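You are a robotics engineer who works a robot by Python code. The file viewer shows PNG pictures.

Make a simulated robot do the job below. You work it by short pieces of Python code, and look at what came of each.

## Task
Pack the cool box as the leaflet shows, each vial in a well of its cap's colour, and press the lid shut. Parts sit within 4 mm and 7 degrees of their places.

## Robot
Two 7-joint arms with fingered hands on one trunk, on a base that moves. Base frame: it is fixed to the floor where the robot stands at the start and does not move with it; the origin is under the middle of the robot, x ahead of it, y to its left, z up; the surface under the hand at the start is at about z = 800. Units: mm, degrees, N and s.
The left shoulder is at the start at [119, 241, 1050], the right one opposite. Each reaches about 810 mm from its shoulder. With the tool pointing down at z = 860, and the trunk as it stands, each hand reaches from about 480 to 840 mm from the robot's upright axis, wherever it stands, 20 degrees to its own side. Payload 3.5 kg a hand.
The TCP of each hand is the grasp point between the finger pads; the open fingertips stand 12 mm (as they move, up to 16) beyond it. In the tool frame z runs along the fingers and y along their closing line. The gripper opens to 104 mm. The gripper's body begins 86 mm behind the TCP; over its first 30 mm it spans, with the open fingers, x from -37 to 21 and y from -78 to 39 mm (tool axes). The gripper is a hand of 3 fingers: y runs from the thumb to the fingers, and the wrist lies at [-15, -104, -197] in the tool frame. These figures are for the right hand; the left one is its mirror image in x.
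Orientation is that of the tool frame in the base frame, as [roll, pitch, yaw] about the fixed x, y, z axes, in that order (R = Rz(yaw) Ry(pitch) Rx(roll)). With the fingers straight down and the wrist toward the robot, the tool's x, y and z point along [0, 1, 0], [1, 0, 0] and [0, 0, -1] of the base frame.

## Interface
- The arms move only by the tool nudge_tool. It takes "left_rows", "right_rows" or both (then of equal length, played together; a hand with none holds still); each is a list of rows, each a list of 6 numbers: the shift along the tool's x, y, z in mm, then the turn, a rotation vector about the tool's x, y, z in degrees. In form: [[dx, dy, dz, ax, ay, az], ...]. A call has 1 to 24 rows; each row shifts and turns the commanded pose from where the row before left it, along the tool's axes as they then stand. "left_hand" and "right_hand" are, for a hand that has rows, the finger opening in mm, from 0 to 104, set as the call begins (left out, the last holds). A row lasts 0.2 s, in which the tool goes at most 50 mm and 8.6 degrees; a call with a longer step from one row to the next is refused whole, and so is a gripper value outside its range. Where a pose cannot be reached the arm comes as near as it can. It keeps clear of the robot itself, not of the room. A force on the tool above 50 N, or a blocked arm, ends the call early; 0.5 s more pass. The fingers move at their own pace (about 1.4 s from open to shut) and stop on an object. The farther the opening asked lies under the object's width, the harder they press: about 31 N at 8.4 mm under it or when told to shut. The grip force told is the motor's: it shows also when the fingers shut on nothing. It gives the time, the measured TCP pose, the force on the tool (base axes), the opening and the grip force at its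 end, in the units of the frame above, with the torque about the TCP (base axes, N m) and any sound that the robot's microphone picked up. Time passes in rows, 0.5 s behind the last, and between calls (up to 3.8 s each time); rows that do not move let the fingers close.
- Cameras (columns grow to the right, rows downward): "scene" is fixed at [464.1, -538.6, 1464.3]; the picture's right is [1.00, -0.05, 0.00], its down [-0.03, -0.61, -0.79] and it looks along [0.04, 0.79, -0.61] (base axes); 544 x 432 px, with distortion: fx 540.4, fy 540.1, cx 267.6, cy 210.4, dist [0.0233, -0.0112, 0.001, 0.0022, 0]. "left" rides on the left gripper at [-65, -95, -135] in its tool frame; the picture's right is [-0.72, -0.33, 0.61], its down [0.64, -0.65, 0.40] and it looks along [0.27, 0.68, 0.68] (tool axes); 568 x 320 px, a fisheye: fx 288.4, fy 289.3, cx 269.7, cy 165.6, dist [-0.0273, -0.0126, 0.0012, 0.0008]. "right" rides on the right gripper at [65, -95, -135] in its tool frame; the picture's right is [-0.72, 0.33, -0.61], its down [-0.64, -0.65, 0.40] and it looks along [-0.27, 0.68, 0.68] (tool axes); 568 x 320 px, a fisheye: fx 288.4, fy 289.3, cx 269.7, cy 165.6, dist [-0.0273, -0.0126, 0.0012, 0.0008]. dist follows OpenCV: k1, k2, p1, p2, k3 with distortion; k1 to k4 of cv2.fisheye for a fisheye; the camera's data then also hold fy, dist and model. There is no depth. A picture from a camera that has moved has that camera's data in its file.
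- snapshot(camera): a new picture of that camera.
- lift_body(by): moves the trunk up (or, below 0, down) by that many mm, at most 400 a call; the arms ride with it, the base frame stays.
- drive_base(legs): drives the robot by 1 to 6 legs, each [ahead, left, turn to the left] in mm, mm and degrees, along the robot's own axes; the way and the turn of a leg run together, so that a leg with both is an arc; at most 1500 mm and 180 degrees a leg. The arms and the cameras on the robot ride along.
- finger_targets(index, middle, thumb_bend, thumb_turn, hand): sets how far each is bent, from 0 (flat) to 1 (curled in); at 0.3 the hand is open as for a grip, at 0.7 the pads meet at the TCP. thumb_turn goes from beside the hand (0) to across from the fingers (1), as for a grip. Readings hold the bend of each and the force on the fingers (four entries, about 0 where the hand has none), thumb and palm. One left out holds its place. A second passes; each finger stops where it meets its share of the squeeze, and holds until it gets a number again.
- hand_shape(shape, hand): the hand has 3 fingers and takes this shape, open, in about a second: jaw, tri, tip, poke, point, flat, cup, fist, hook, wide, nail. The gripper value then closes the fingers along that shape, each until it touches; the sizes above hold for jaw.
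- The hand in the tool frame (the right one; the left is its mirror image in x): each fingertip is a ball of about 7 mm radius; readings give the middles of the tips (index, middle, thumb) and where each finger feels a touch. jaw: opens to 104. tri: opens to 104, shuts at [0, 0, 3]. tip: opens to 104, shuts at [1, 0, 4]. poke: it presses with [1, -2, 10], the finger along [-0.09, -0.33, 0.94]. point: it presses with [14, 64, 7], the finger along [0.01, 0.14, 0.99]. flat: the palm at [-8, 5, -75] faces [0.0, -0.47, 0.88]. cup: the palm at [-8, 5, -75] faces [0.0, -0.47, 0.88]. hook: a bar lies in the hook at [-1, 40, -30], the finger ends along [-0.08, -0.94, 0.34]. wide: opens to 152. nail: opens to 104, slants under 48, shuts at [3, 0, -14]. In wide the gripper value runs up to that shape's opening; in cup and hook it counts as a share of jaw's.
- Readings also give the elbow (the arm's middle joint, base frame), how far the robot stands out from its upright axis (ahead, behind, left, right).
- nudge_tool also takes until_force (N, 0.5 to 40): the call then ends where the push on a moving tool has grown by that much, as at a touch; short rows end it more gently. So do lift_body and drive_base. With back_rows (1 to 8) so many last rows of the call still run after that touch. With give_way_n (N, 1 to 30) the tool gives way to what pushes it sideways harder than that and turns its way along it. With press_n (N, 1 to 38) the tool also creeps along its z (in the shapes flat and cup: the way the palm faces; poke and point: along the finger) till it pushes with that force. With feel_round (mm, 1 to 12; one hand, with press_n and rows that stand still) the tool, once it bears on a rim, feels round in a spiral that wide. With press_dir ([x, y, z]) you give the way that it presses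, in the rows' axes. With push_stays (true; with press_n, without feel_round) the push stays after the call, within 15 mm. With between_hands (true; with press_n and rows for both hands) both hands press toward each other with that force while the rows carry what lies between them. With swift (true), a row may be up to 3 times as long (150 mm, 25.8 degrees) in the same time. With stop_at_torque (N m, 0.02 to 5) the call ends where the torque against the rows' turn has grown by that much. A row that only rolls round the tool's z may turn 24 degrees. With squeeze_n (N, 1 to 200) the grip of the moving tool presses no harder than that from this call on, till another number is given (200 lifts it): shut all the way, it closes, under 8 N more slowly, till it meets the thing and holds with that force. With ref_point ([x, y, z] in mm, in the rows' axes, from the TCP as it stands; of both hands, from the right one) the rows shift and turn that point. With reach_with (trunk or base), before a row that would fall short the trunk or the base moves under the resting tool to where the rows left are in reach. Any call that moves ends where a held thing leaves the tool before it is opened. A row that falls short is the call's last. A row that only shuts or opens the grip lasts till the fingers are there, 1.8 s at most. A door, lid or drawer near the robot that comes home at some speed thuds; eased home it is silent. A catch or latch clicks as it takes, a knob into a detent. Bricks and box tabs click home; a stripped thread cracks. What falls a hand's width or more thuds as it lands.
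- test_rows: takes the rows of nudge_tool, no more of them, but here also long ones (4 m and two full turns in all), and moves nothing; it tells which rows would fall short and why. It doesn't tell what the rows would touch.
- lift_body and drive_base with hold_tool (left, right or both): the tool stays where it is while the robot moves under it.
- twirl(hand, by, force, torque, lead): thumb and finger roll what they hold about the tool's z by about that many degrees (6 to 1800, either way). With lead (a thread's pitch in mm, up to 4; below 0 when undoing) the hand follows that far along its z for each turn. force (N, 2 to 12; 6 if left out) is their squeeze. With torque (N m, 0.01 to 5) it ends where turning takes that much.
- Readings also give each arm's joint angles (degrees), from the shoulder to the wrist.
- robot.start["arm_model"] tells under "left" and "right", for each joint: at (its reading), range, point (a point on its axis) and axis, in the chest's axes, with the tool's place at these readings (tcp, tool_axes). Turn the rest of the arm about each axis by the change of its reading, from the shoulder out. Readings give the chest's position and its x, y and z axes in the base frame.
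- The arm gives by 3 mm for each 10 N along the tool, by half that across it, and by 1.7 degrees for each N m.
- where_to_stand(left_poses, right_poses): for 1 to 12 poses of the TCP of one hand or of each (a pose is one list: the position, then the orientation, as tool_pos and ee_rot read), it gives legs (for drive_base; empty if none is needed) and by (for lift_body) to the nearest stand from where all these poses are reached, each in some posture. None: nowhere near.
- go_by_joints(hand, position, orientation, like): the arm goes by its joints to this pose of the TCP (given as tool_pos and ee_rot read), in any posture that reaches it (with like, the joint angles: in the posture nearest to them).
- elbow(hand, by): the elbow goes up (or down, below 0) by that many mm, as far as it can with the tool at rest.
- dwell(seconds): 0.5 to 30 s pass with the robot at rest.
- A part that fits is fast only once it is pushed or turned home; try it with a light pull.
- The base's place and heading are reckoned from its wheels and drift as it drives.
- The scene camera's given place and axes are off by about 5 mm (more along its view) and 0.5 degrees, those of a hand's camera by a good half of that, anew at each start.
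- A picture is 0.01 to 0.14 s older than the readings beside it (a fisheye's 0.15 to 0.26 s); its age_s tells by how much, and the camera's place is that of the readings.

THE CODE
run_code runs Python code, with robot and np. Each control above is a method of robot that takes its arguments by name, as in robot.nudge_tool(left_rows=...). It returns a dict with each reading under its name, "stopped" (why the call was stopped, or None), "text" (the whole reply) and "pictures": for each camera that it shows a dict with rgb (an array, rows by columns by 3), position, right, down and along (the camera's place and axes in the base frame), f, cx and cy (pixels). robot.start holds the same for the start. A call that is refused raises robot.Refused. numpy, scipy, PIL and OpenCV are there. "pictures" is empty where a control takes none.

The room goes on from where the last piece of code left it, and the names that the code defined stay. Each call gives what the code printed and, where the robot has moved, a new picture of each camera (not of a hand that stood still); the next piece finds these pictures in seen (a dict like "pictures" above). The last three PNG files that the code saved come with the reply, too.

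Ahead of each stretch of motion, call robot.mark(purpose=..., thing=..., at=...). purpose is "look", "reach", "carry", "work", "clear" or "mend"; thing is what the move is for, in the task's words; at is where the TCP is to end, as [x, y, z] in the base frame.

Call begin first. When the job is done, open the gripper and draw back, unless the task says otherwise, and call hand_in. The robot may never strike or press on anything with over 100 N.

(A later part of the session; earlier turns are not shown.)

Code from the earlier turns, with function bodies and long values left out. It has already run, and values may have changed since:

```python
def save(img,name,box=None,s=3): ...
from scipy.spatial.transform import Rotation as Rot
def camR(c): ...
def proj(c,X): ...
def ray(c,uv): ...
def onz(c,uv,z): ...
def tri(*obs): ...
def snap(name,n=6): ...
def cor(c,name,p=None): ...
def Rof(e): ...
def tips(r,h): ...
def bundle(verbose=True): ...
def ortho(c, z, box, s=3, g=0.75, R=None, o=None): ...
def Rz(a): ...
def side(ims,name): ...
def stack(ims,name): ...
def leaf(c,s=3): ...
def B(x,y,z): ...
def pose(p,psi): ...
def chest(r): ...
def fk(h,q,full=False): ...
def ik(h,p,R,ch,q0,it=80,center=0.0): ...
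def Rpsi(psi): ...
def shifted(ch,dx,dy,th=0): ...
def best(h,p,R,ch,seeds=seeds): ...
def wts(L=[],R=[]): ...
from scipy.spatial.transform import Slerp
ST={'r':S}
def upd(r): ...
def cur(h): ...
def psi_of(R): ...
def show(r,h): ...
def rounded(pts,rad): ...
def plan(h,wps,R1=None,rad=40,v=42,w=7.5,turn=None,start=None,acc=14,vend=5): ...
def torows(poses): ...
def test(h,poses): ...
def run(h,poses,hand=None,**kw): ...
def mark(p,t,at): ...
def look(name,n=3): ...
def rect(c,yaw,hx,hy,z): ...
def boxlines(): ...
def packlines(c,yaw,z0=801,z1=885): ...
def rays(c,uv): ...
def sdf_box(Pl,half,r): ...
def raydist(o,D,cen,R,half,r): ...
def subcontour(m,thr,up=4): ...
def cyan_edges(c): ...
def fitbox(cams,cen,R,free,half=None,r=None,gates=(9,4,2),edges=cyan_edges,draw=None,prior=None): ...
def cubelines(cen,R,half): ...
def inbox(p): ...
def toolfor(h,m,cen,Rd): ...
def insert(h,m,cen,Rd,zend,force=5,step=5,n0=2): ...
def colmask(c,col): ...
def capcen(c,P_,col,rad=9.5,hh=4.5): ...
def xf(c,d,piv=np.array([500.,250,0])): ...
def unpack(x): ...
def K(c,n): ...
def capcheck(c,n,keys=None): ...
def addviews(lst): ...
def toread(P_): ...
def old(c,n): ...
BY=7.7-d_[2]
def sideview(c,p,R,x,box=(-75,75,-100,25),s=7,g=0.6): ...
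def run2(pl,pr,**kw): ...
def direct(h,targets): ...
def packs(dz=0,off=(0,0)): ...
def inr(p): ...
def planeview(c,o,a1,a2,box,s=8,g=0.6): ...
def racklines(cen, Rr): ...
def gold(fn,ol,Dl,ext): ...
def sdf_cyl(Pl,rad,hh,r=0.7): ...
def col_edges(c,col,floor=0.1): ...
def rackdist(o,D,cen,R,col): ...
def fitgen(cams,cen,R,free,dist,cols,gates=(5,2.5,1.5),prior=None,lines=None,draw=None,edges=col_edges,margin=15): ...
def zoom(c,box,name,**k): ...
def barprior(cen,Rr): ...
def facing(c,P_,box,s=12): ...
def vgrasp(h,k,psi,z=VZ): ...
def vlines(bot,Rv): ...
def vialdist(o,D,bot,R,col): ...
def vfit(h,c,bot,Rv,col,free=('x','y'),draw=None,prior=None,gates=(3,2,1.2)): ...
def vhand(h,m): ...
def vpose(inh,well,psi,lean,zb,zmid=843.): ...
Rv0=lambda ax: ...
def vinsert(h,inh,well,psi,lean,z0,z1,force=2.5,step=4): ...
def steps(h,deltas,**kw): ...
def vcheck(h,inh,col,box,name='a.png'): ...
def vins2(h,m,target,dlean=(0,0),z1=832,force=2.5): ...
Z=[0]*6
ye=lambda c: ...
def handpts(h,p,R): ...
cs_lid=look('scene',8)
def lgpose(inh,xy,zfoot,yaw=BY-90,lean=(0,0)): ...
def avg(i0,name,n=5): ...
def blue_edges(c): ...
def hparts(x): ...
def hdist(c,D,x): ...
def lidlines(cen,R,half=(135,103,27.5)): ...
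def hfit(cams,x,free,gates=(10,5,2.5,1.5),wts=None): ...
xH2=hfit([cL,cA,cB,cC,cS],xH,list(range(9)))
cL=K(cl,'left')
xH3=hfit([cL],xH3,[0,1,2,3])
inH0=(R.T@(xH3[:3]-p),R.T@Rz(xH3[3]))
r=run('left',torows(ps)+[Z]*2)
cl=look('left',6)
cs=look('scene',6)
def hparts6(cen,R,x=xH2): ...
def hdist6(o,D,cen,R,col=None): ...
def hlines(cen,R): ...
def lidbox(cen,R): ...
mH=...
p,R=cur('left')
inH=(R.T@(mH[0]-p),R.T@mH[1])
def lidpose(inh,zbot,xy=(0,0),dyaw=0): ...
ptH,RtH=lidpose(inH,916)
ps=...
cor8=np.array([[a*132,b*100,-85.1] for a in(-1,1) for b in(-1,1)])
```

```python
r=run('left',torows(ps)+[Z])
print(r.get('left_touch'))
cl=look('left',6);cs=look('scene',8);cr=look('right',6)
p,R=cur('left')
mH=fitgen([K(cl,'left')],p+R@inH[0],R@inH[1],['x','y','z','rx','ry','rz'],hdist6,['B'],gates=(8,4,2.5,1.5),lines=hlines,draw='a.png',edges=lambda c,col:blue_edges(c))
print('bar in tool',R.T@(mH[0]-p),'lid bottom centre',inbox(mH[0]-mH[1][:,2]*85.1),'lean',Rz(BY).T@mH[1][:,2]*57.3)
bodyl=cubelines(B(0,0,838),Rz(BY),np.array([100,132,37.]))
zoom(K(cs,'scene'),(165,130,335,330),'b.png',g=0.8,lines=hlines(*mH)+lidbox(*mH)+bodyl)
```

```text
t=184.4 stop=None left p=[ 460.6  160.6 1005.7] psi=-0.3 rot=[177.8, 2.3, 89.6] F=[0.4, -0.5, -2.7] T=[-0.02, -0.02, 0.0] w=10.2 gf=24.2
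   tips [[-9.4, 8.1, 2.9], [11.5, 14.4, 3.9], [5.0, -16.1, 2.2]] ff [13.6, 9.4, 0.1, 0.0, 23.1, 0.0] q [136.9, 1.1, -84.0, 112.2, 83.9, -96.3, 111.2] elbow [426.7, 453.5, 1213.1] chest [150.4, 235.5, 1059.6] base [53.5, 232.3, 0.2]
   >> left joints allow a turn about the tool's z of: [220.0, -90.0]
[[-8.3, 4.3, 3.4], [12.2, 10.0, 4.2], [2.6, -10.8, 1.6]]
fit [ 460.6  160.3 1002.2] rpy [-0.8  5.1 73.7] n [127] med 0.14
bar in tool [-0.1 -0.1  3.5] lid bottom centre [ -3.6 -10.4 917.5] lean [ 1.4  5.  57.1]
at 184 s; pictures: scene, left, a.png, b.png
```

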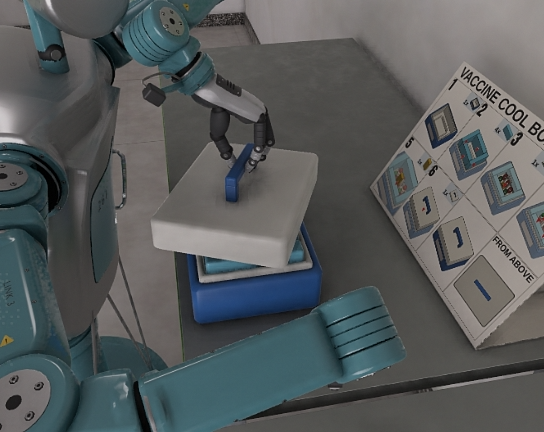

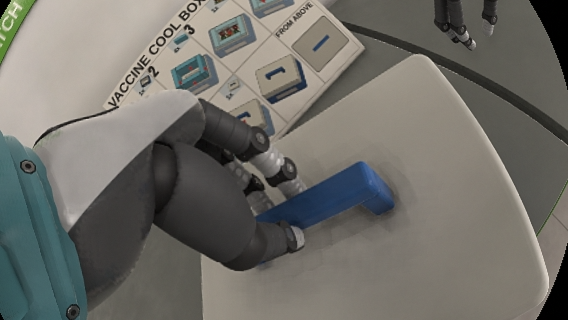

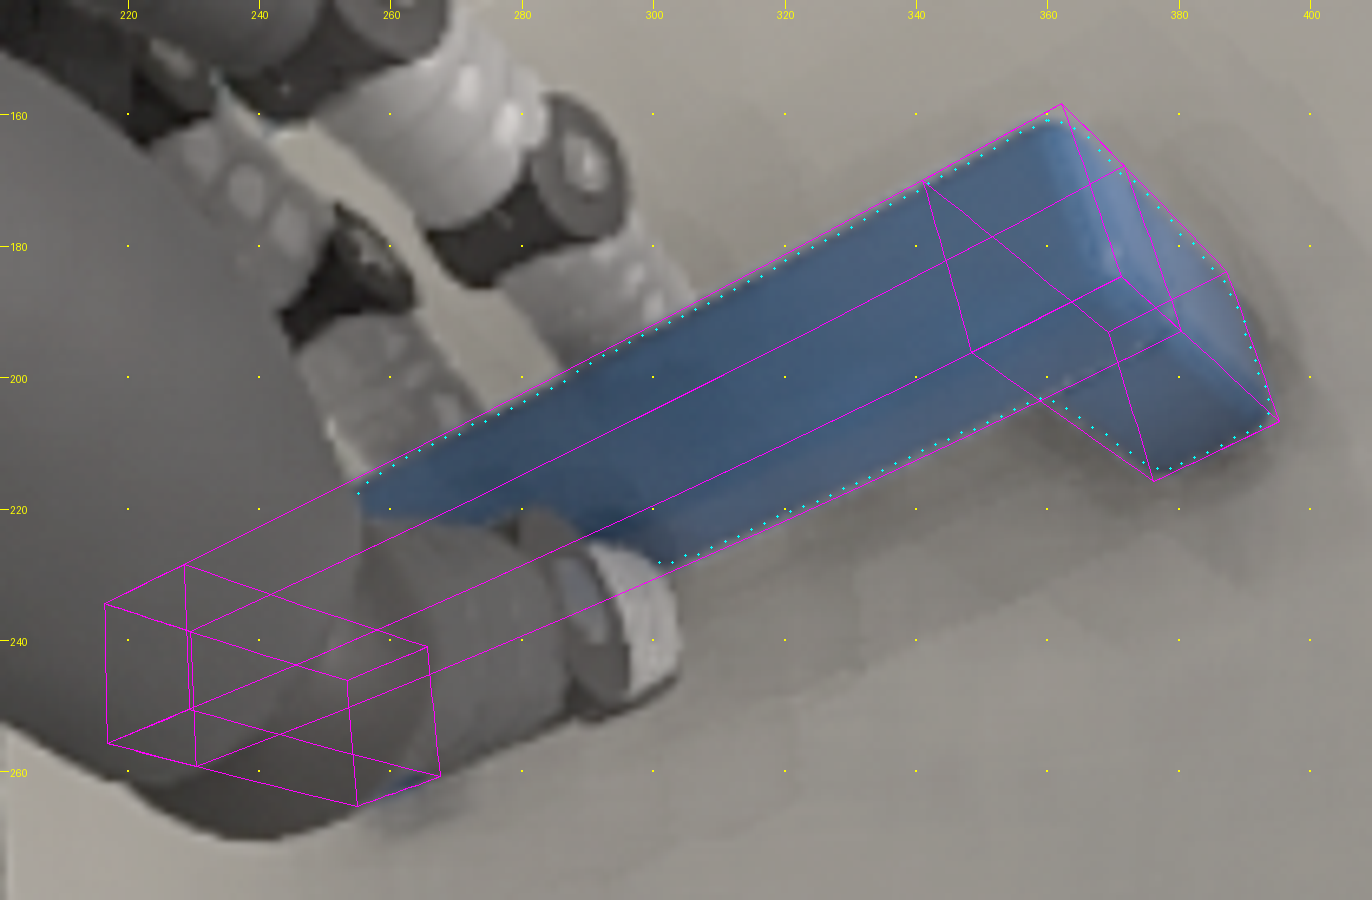

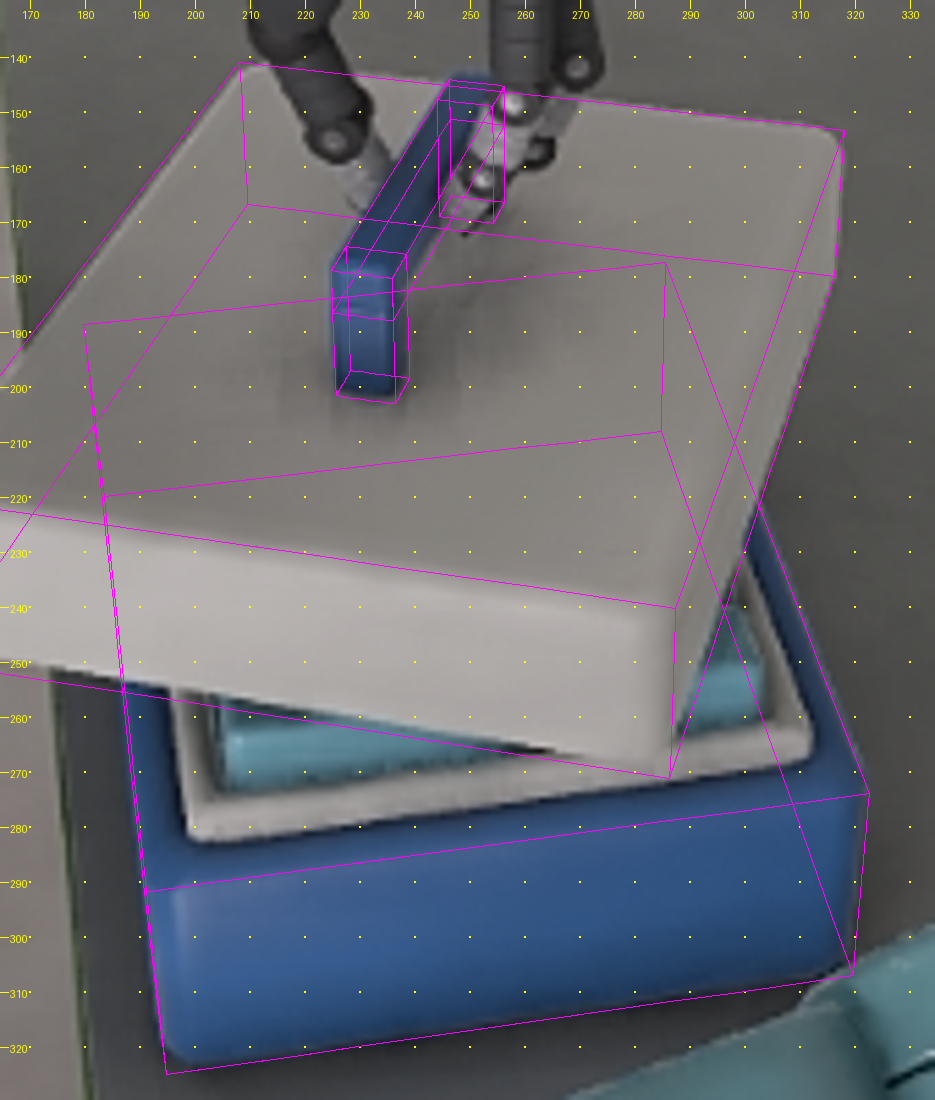

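```python
a=zoom(cs_lid,(175,235,330,330),'/tmp/t.png',s=8,g=0.8);b=zoom(cs,(175,235,330,330),'/tmp/t.png',s=8,g=0.8)
d=np.abs(cs['rgb'].astype(float)-cs_lid['rgb'].astype(float)).mean(2)
cd=dict(cs);cd['rgb']=np.repeat(np.clip(d*6,0,255)[...,None],3,2).astype(np.uint8)
zoom(cd,(165,130,335,330),'a.png',g=1)
print(ST['r']['text'])
zoom(cr,(80,0,400,130),'b.png',g=0.7,step=20)
```

```text
clock: 184.4
left_tool_pos: [460.6, 160.6, 1005.7]
left_ee_rot: [177.8, 2.3, 89.6]
left_wrist_force: [0.4, -0.5, -2.7]
left_ft_torque: [-0.02, -0.02, 0.0]
left_grip_width: 10.2
left_finger_force: 24.2
left_shape: jaw
left_bend: [0.7, 0.65, 0.63, 1.0]
left_finger forces: [13.6, 9.4, 0.1, 0.0, 23.1, 0.0]
left_fingertips: [[-9.4, 8.1, 2.9], [11.5, 14.4, 3.9], [5.0, -16.1, 2.2]]
left_touch: [[-8.3, 4.3, 3.4], [12.2, 10.0, 4.2], [2.6, -10.8, 1.6]]
left_joint angles: [136.9, 1.1, -84.0, 112.2, 83.9, -96.3, 111.2]
left_elbow: [426.7, 453.5, 1213.1]
right_tool_pos: [570.5, -130.6, 881.6]
right_ee_rot: [179.7, 0.1, 165.0]
right_wrist_force: [0.5, -0.3, 0.2]
right_ft_torque: [0.01, -0.01, 0.01]
right_grip_width: 22.9
right_finger_force: 0.1
right_shape: jaw
right_bend: [0.61, 0.61, 0.61, 1.0]
right_finger forces: [0.0, 0.0, 0.0, 0.0, 0.0, 0.0]
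right_fingertips: [[7.0, 18.7, 4.1], [-11.3, 18.9, 4.4], [-0.2, -19.2, 3.3]]
right_joint angles: [93.2, 73.3, -69.4, 90.4, 118.0, -78.7, -59.4]
right_elbow: [284.7, -285.0, 1041.8]
left joints allow a turn about the tool's z of: [220.0, -90.0]
trunk travel left (down, up): [-151.0, 603.0]
robot x, y, heading: [53.5, 232.3, 0.2]
stands out: [557.0, 240.0, 295.0, 583.0]
chest position: [150.4, 235.5, 1059.6]
chest axes: [[0.962, 0.0038, -0.2732], [-0.004, 1.0, 0.0], [0.2732, 0.001, 0.962]]
at 184 s; pictures: a.png, b.png
```

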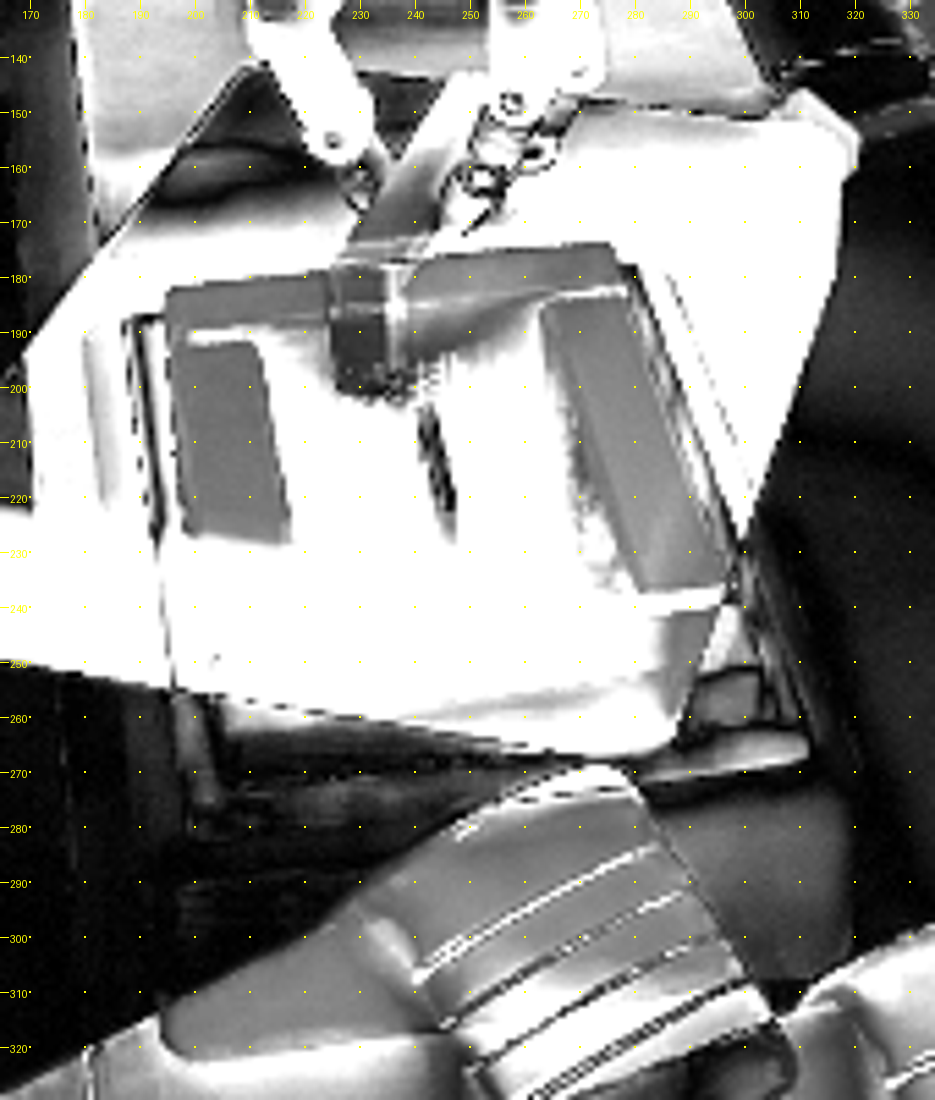

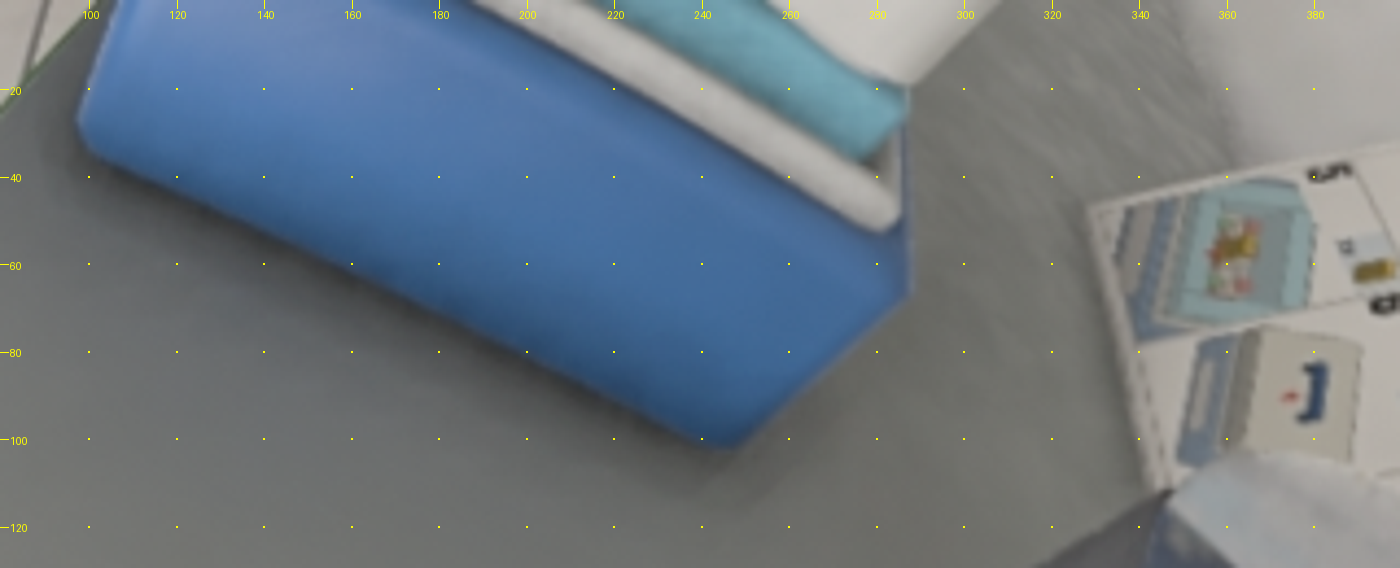

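```python
p,R=cur('left');inH=(R.T@(mH[0]-p),R.T@mH[1])
p1,R1=lidpose(inH,922,dyaw=-20);p2,R2=lidpose(inH,918)
def ease(a,b,n):
    sl=Slerp([0,1],Rot.from_matrix([a[1],b[1]]));out=[]
    for t in np.linspace(0,1,n+1)[1:]:
        u=0.5*t+0.5*(3*t*t-2*t**3);out.append((a[0]+(b[0]-a[0])*u,sl(u).as_matrix()))
    return out
ps=[(p,R)]+ease((p,R),(p1,R1),4)+ease((p1,R1),(p2,R2),8)
test('left',ps);print(p2,psi_of(R2))
```

```text
12 rows: every row is in reach
left fingertips at the last pose, as now bent (base frame): [[474.0, 159.0, 1004.0], [472.0, 180.0, 1005.0], [447.0, 162.0, 1005.0]]
[ 461.8  163.4 1006.6] 23.63983418008829
at 184 s; pictures: scene
```

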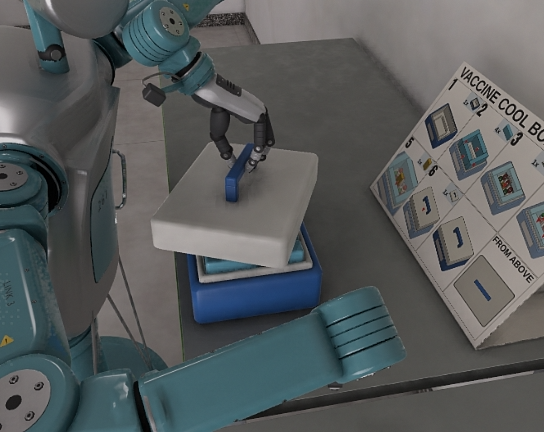

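```python
mark('mend','lid',p2)
r=run('left',torows(ps)+[Z]*3)
def lidcheck(inh,gates=(8,4,2.5,1.5)):
    global cl,cs
    cl=look('left',6);cs=look('scene',8);p,R=cur('left')
    m=fitgen([K(cl,'left')],p+R@inh[0],R@inh[1],['x','y','z','rx','ry','rz'],hdist6,['B'],gates=gates,lines=hlines,draw='a.png',edges=lambda c,col:blue_edges(c))
    print('bar in tool',R.T@(m[0]-p),'lid bottom centre',inbox(m[0]-m[1][:,2]*85.1),'lean',Rz(BY).T@m[1][:,2]*57.3,'dyaw',np.degrees(np.arctan2(m[1][1,0],m[1][0,0]))-BY-90)
    zoom(K(cs,'scene'),(165,120,335,330),'b.png',g=0.8,lines=hlines(*m)+lidbox(*m))
    return m,(R.T@(m[0]-p),R.T@m[1])
print(r.get('left_touch'),r.get('left_mean force'))
mH,inH=lidcheck(inH)
```

```text
t=187.5 stop=None left p=[ 464.6  164.5 1007.5] psi=23.6 rot=[177.2, -3.1, 113.8] F=[-0.1, -0.2, -2.3] T=[-0.01, 0.02, -0.02] w=10.5 gf=24.0
   tips [[-11.0, 9.4, 4.5], [10.1, 12.7, 3.8], [0.0, -15.3, 3.0]] ff [16.3, 8.8, 0.0, 0.0, 25.2, 0.1] q [147.9, -9.9, -92.6, 97.4, 99.7, -102.3, 124.3] elbow [388.0, 396.0, 1244.4] chest [151.5, 234.5, 1058.6] base [53.5, 232.3, 0.2]
   >> left joints allow a turn about the tool's z of: [210.0, -40.0]
[[-11.2, 6.3, 3.9], [11.1, 8.3, 3.6], [0.1, -10.3, 3.1]] [0.16, -0.06, -2.92]
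fit [ 461.8  164.4 1002.6] rpy [  1.6   0.1 108.8] n [154] med 0.18
bar in tool [ 0.8 -2.8  4.9] lid bottom centre [ -2.2   0.4 917.5] lean [ 1.5  0.4 57.3] dyaw 10.847169242176818
at 188 s; pictures: scene, left, a.png, b.png
```

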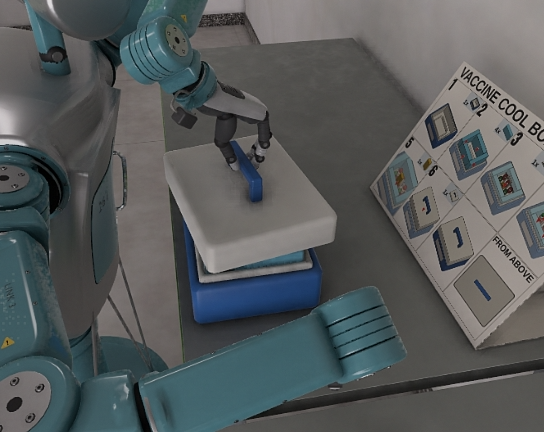

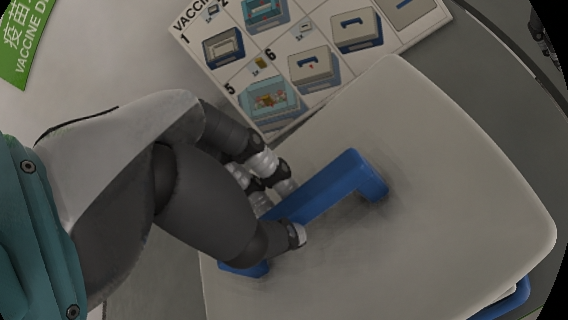

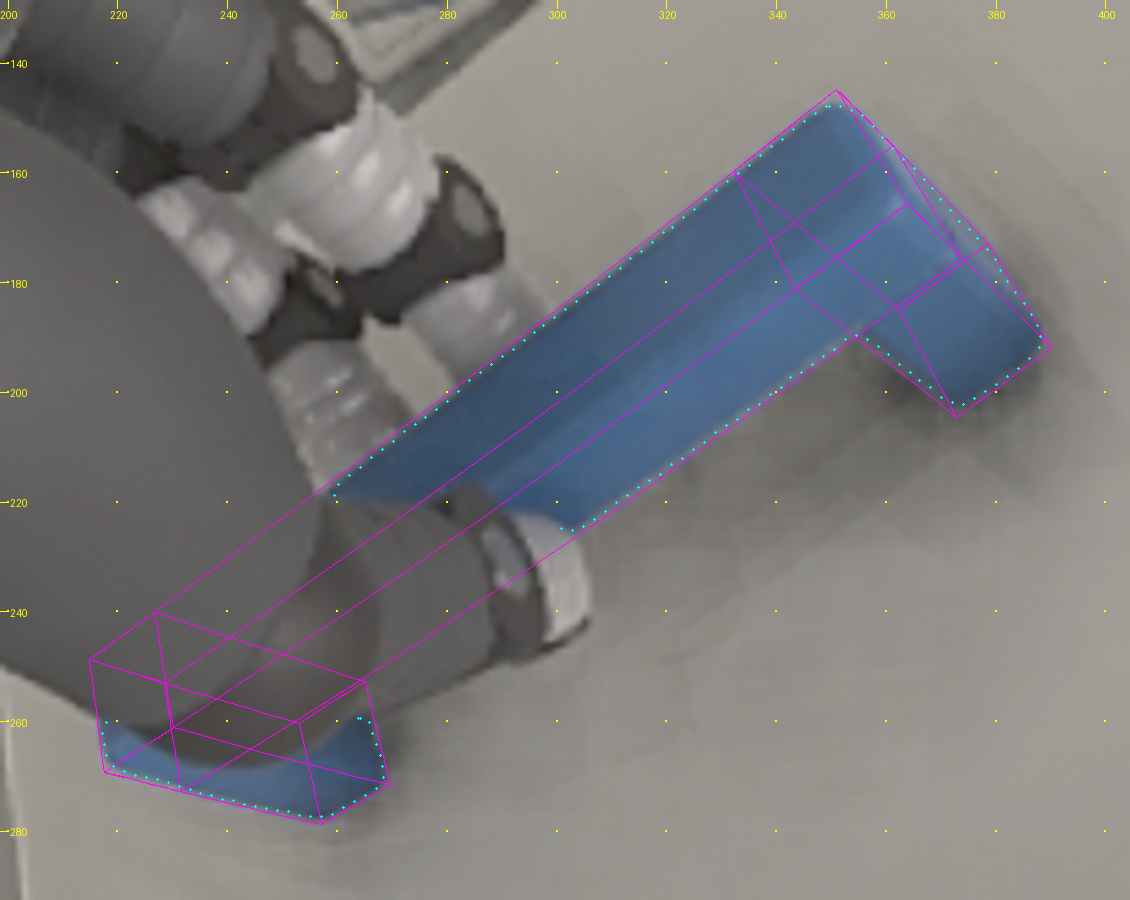

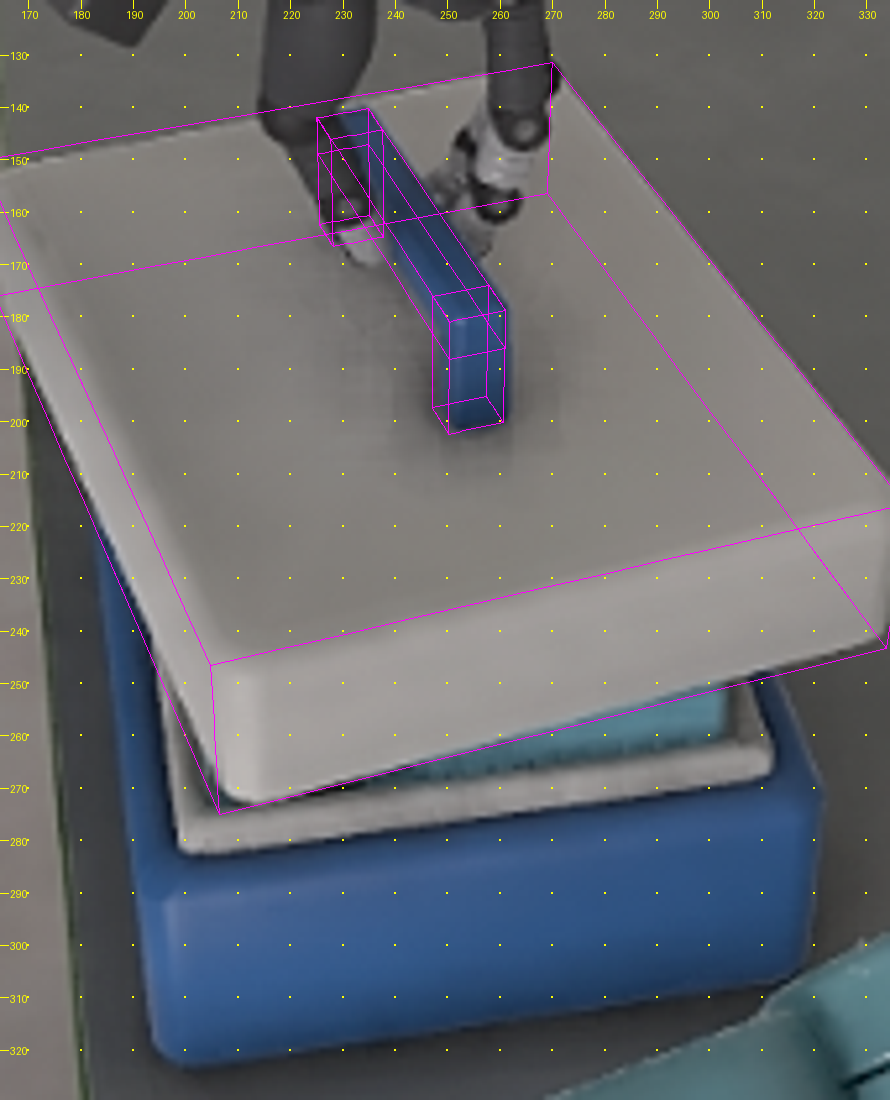

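```python
p,R=cur('left')
p2,R2=lidpose(inH,914)
ps=[(p,R)]+ease((p,R),(p2,R2),10)
r=run('left',torows(ps)+[Z]*3)
print(r.get('left_touch'),r.get('left_mean force'))
mH,inH=lidcheck(inH)
```

```text
t=190.2 stop=None left p=[ 462.4  163.9 1004.2] psi=13.1 rot=[175.8, -3.0, 103.3] F=[-1.2, -0.3, -3.1] T=[0.0, -0.02, 0.01] w=10.3 gf=25.0
   tips [[-9.5, 9.8, 4.2], [10.1, 10.9, 2.8], [-2.2, -15.9, 3.5]] ff [18.5, 5.9, 0.0, 0.0, 24.6, 0.1] q [147.1, -6.8, -91.5, 103.9, 94.4, -98.2, 118.9] elbow [393.8, 411.6, 1244.7] chest [151.5, 234.5, 1058.6] base [53.5, 232.3, 0.2]
   >> left joints allow a turn about the tool's z of: [210.0, -60.0]
[[-9.5, 6.5, 4.4], [11.4, 5.4, 2.4], [-2.4, -11.2, 2.7]] [0.12, 0.43, -3.41]
fit [ 460.2  162.2 1000.1] rpy [ -1.3   0.  104. ] n [154] med 0.17
bar in tool [-1.3 -2.8  3.8] lid bottom centre [  0.1  -0.9 915.1] lean [-1.3 -0.1 57.3] dyaw 6.061646161453353
at 190 s; pictures: scene, left, a.png, b.png
```

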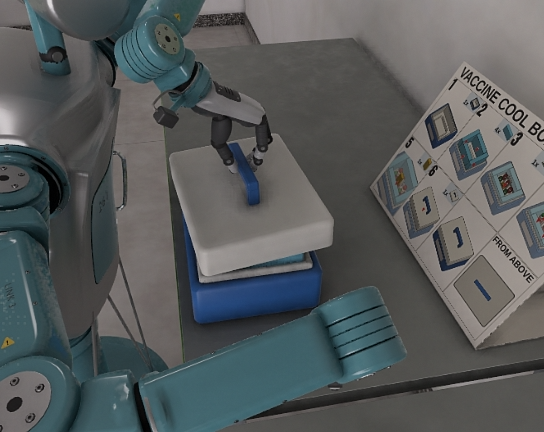

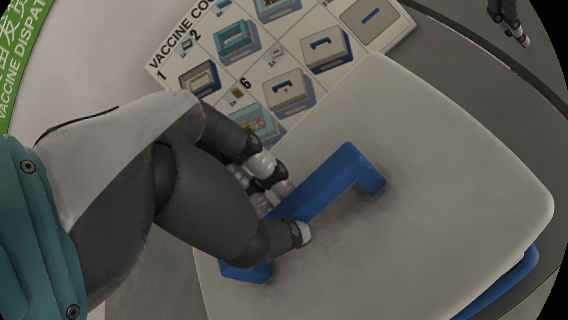

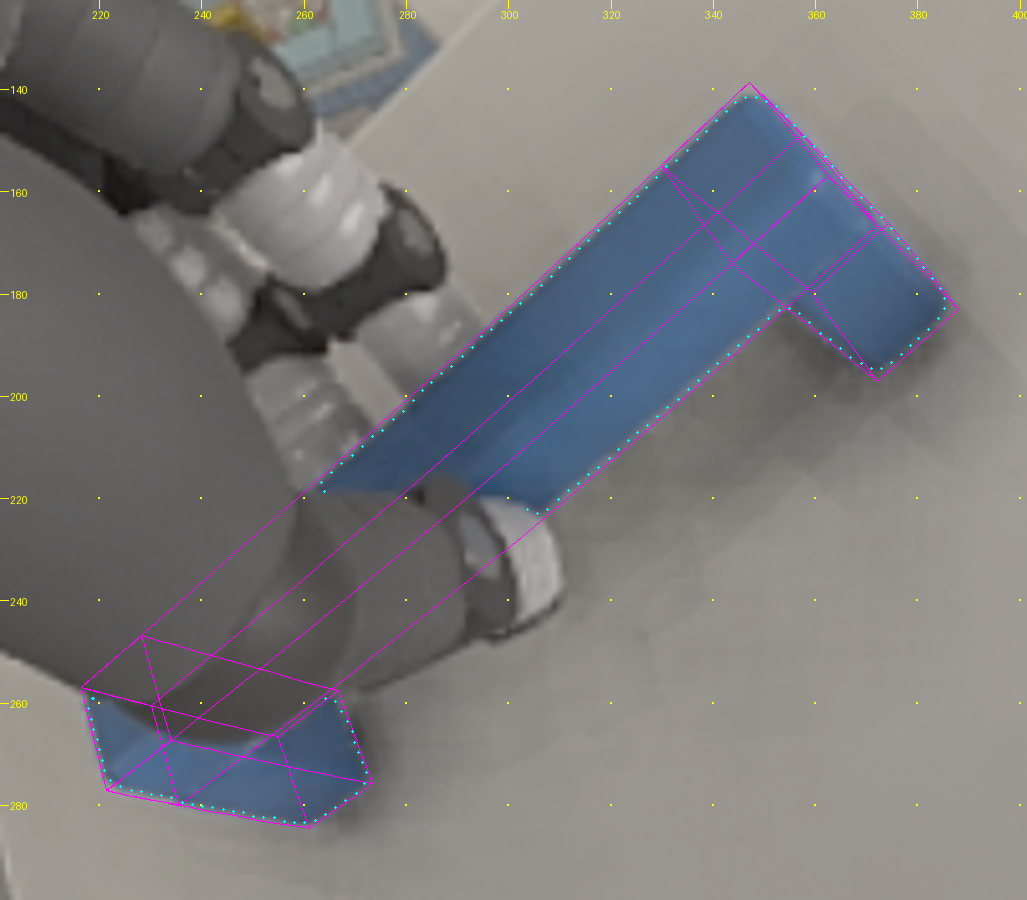

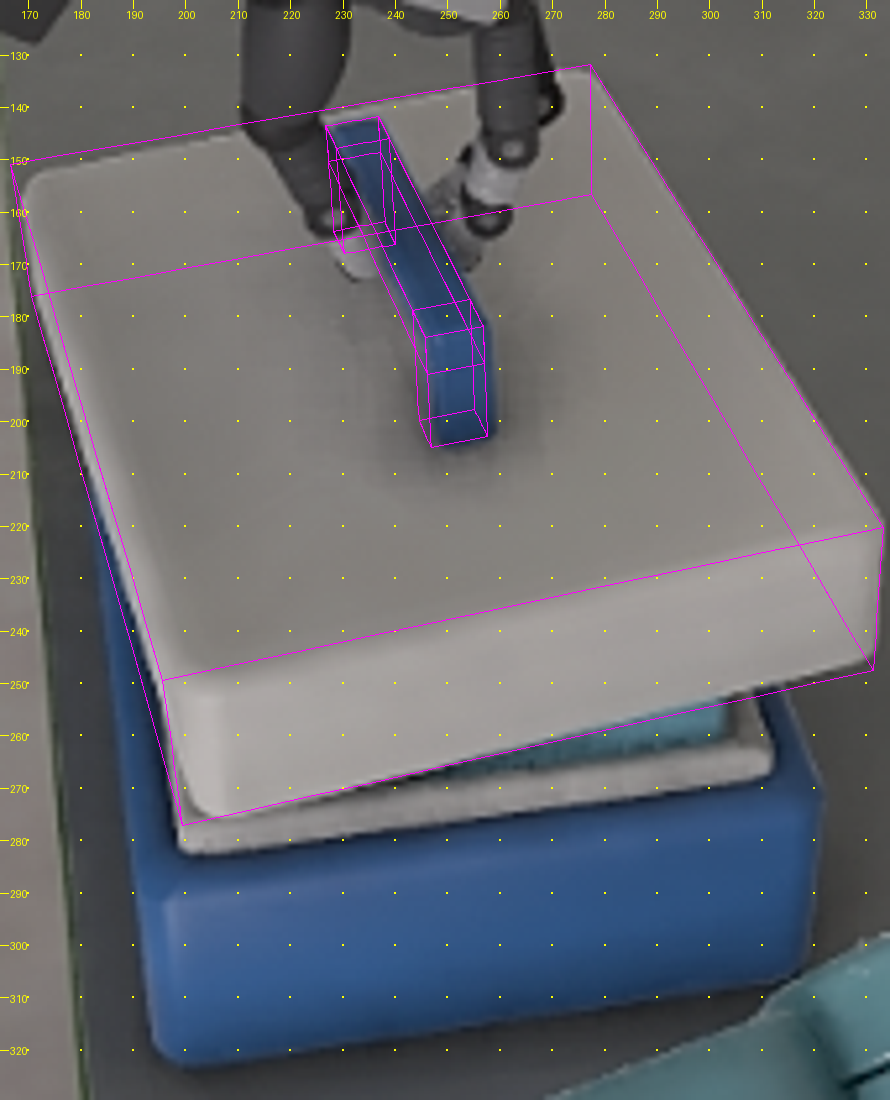

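```python
r=upd(robot.dwell(seconds=1.0));show(r,'left')
mH,inH=lidcheck(inH,gates=(5,2.5,1.5))
```

```text
t=191.2 stop=None left p=[ 462.4  163.9 1004.3] psi=13.1 rot=[175.7, -2.9, 103.3] F=[0.6, 0.8, -3.2] T=[0.03, 0.01, -0.07] w=10.3 gf=24.7
   tips [[-7.5, 11.1, 3.8], [10.3, 11.1, 3.4], [-2.2, -15.9, 3.5]] ff [18.1, 5.9, 0.0, 0.1, 24.1, 0.0] q [147.1, -6.8, -91.5, 103.9, 94.4, -98.2, 118.9] elbow [393.8, 411.6, 1244.7] chest [151.5, 234.5, 1058.6] base [53.5, 232.3, 0.2]
fit [ 460.2  162.1 1000.1] rpy [ -1.2   0.1 104.1] n [156] med 0.15
bar in tool [-1.4 -2.8  3.9] lid bottom centre [ -0.  -1. 915.] lean [-1.2 -0.1 57.3] dyaw 6.170899465299371
at 191 s; pictures: scene, a.png, b.png
```

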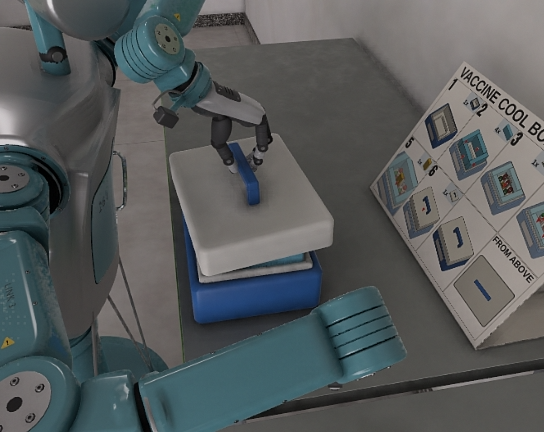

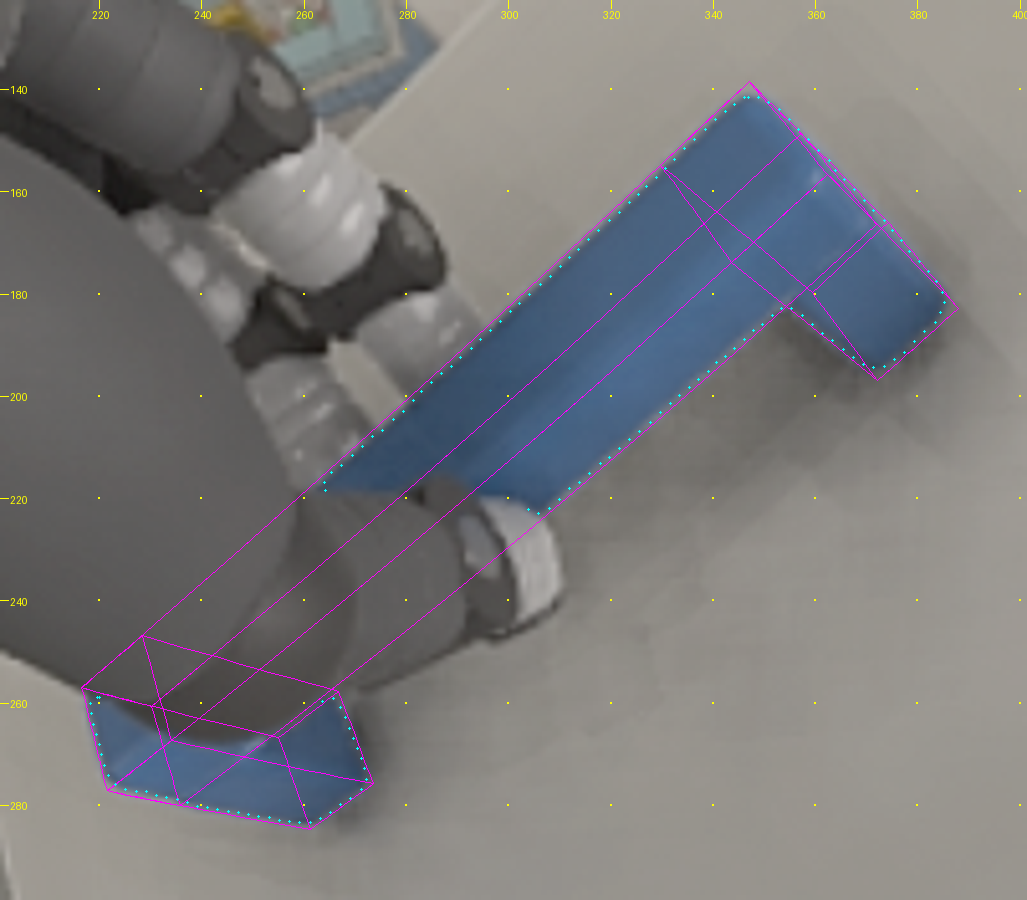

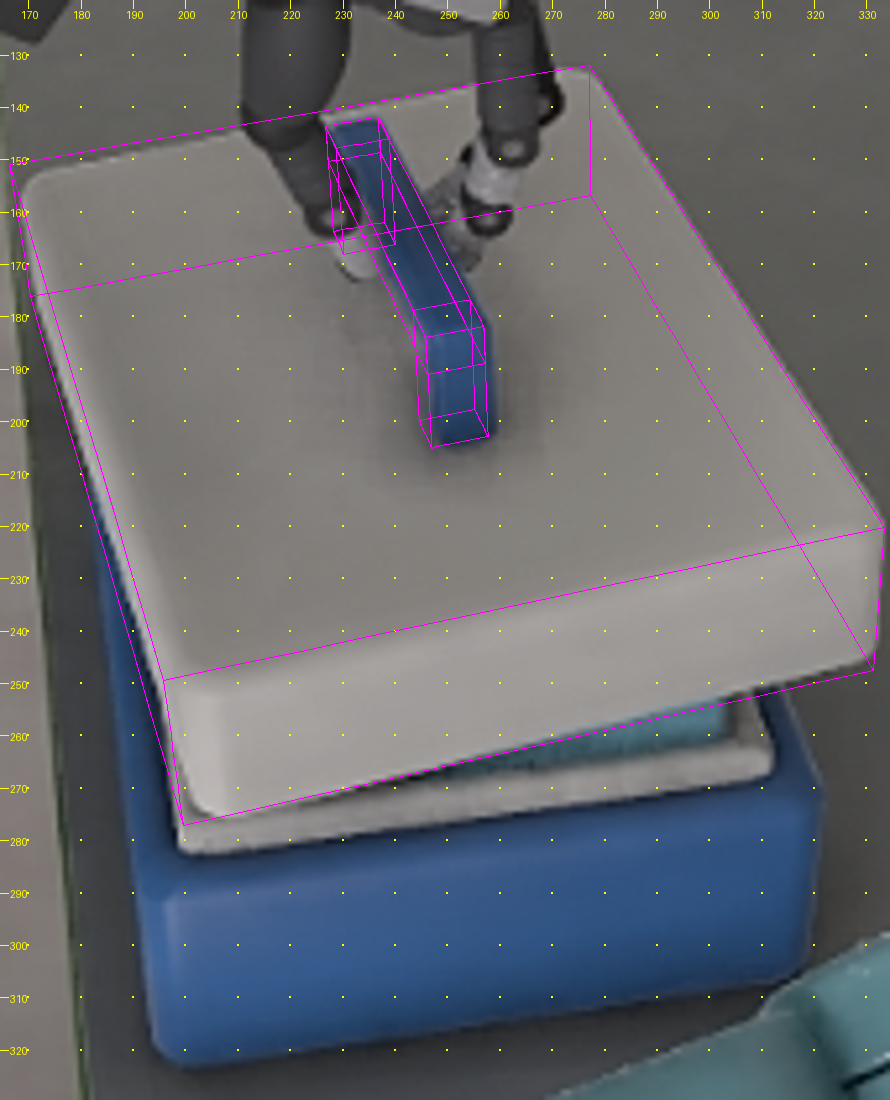

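```python
p,R=cur('left')
p1,R1=lidpose(inH,912,xy=(-0.8,0),dyaw=1.0);p2,R2=lidpose(inH,897,xy=(-0.8,0),dyaw=0.4)
ps=[(p,R)]+ease((p,R),(p1,R1),6)+ease((p1,R1),(p2,R2),5)
mark('carry','lid',B(0,0,963))
r=run('left',torows(ps)+[Z]*3,until_force=3)
print(r.get('left_touch'),r.get('left_mean force'))
mH,inH=lidcheck(inH,gates=(5,2.5,1.5))
```

```text
t=193.6 stop=stopped in row 9 (left hand): the force on the tool changed by as much as was asked; the commanded pose now lies on the row's line, as far along as the tool got left p=[463.8 162.8 997.3] psi=8.0 rot=[176.5, -3.2, 98.2] F=[0.3, 0.3, -3.2] T=[0.0, -0.01, 0.06] w=11.2 gf=26.0
   tips [[-4.6, 11.7, 4.1], [11.6, 12.2, 3.9], [-0.4, -14.1, 1.1]] ff [16.6, 8.4, 0.0, 0.0, 25.0, 0.0] q [145.5, -5.0, -91.4, 106.2, 91.9, -95.8, 115.4] elbow [400.8, 422.7, 1243.4] chest [151.4, 234.6, 1058.5] base [53.5, 232.3, 0.2]
   >> left joints allow a turn about the tool's z of: [210.0, -60.0]
   >> stopped in row 9 (left hand): the force on the tool changed by as much as was asked; the commanded pose now lies on the row's line, as far along as the tool got
[[-5.5, 7.6, 3.9], [9.6, 8.3, 3.3], [-0.2, -10.5, 3.7]] None
fit [463.5 165.2 992. ] rpy [ 2.2  1.9 99.1] n [155] med 0.18
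bar in tool [ 2.1 -0.3  5.4] lid bottom centre [ -1.3  -1.4 907. ] lean [ 2.1  1.9 57.2] dyaw 1.1846076463101696
at 194 s; pictures: scene, left, a.png, b.png
```

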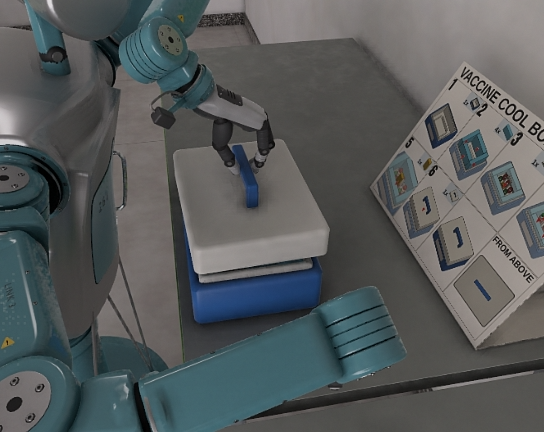

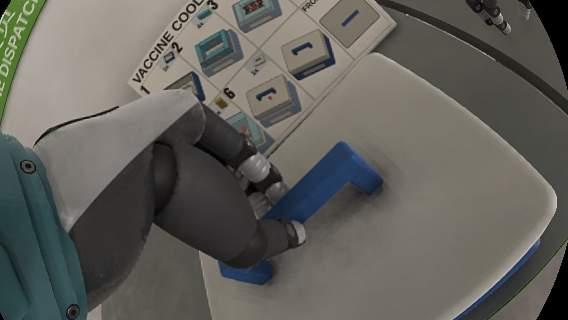

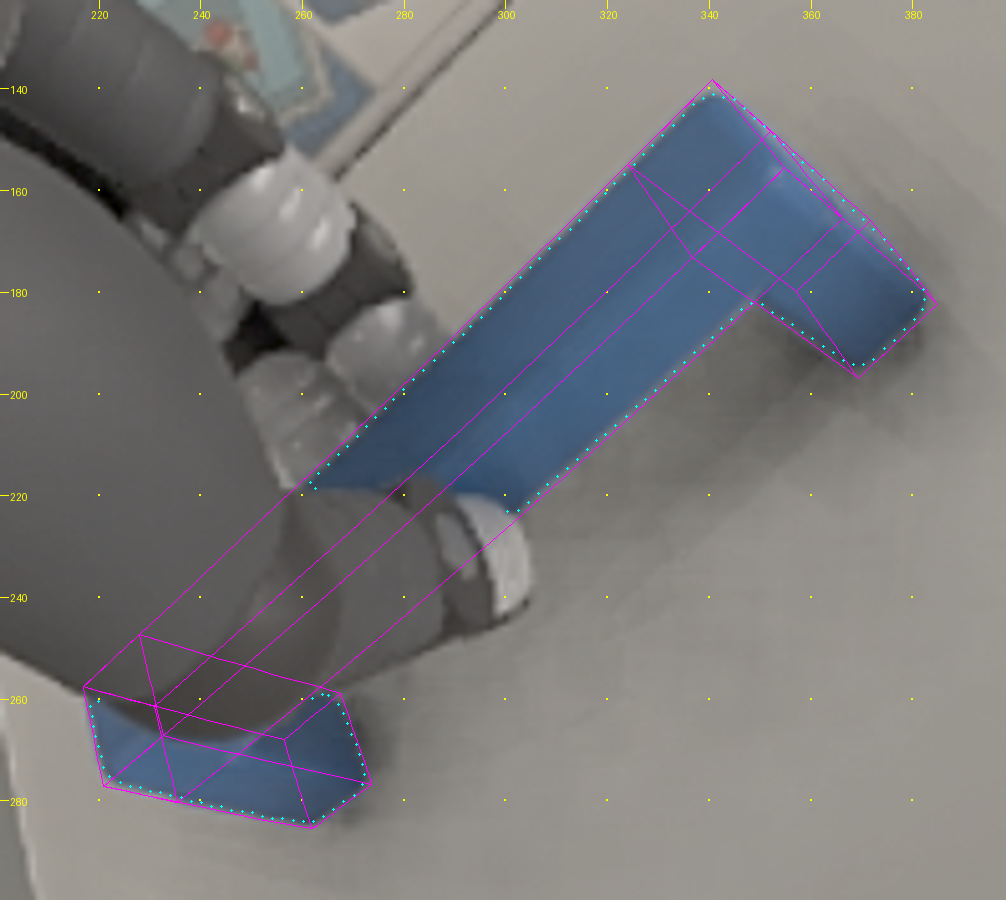

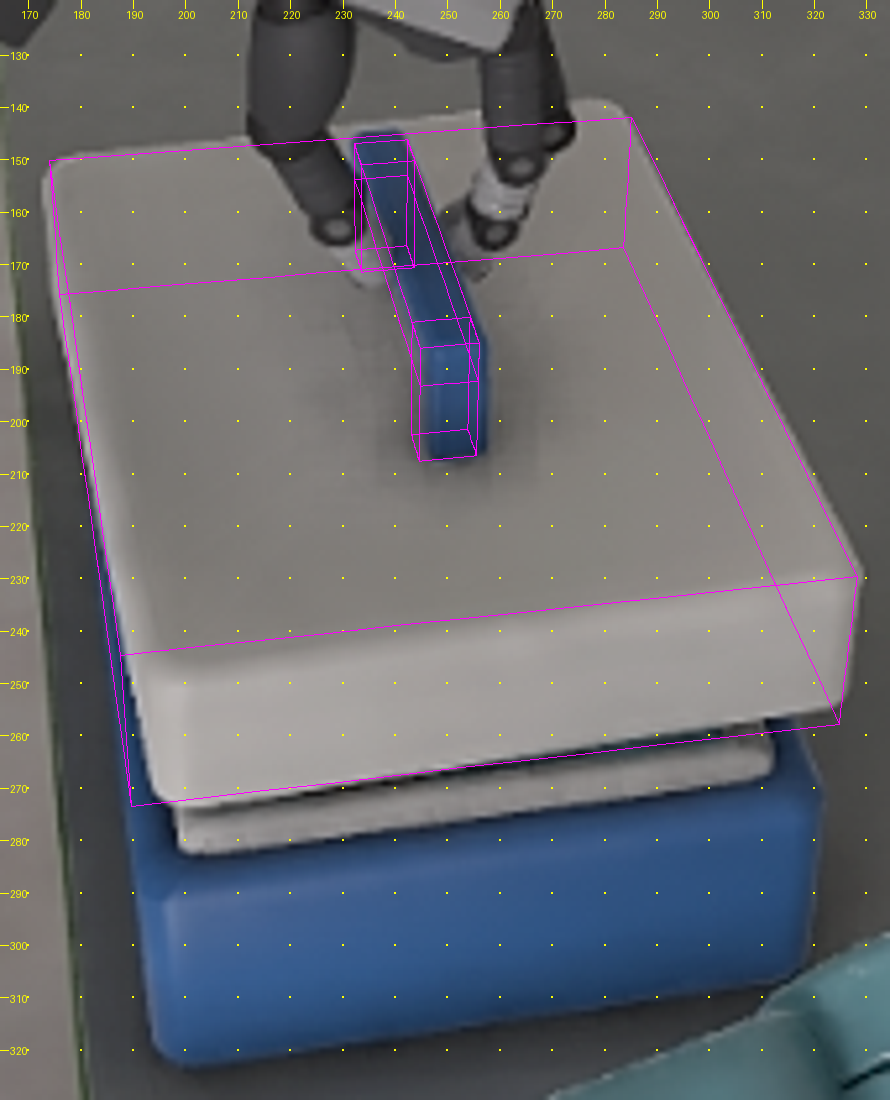

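```python
r=upd(robot.dwell(seconds=1.0));show(r,'left');print(r.get('left_mean force'))
mH,inH=lidcheck(inH,gates=(5,2.5,1.5))
cr=look('right',6);zoom(K(cr,'right'),(120,0,340,100),'c.png',g=0.7,step=20,lines=lidbox(*mH))
```

```text
t=194.6 stop=None left p=[464.1 162.8 997.3] psi=7.5 rot=[176.7, -3.2, 97.7] F=[0.7, -0.1, -3.3] T=[-0.01, 0.03, 0.0] w=11.1 gf=28.1
   tips [[-4.6, 11.7, 4.1], [10.7, 11.1, 3.4], [-0.1, -14.9, 2.3]] ff [17.6, 7.4, 0.1, 0.0, 25.1, 0.0] q [145.4, -4.8, -91.4, 106.4, 91.7, -95.6, 115.0] elbow [403.3, 423.5, 1239.4] chest [151.5, 234.5, 1058.6] base [53.5, 232.3, 0.2]
[0.09, 0.09, -3.24]
fit [463.4 166.7 992.6] rpy [  0.4  -1.  103.9] n [161] med 0.15
bar in tool [ 3.7 -0.5  4.9] lid bottom centre [  1.3   4.4 907.5] lean [ 0.5 -0.9 57.3] dyaw 6.000048689479556
at 195 s; pictures: scene, a.png, b.png, c.png
```

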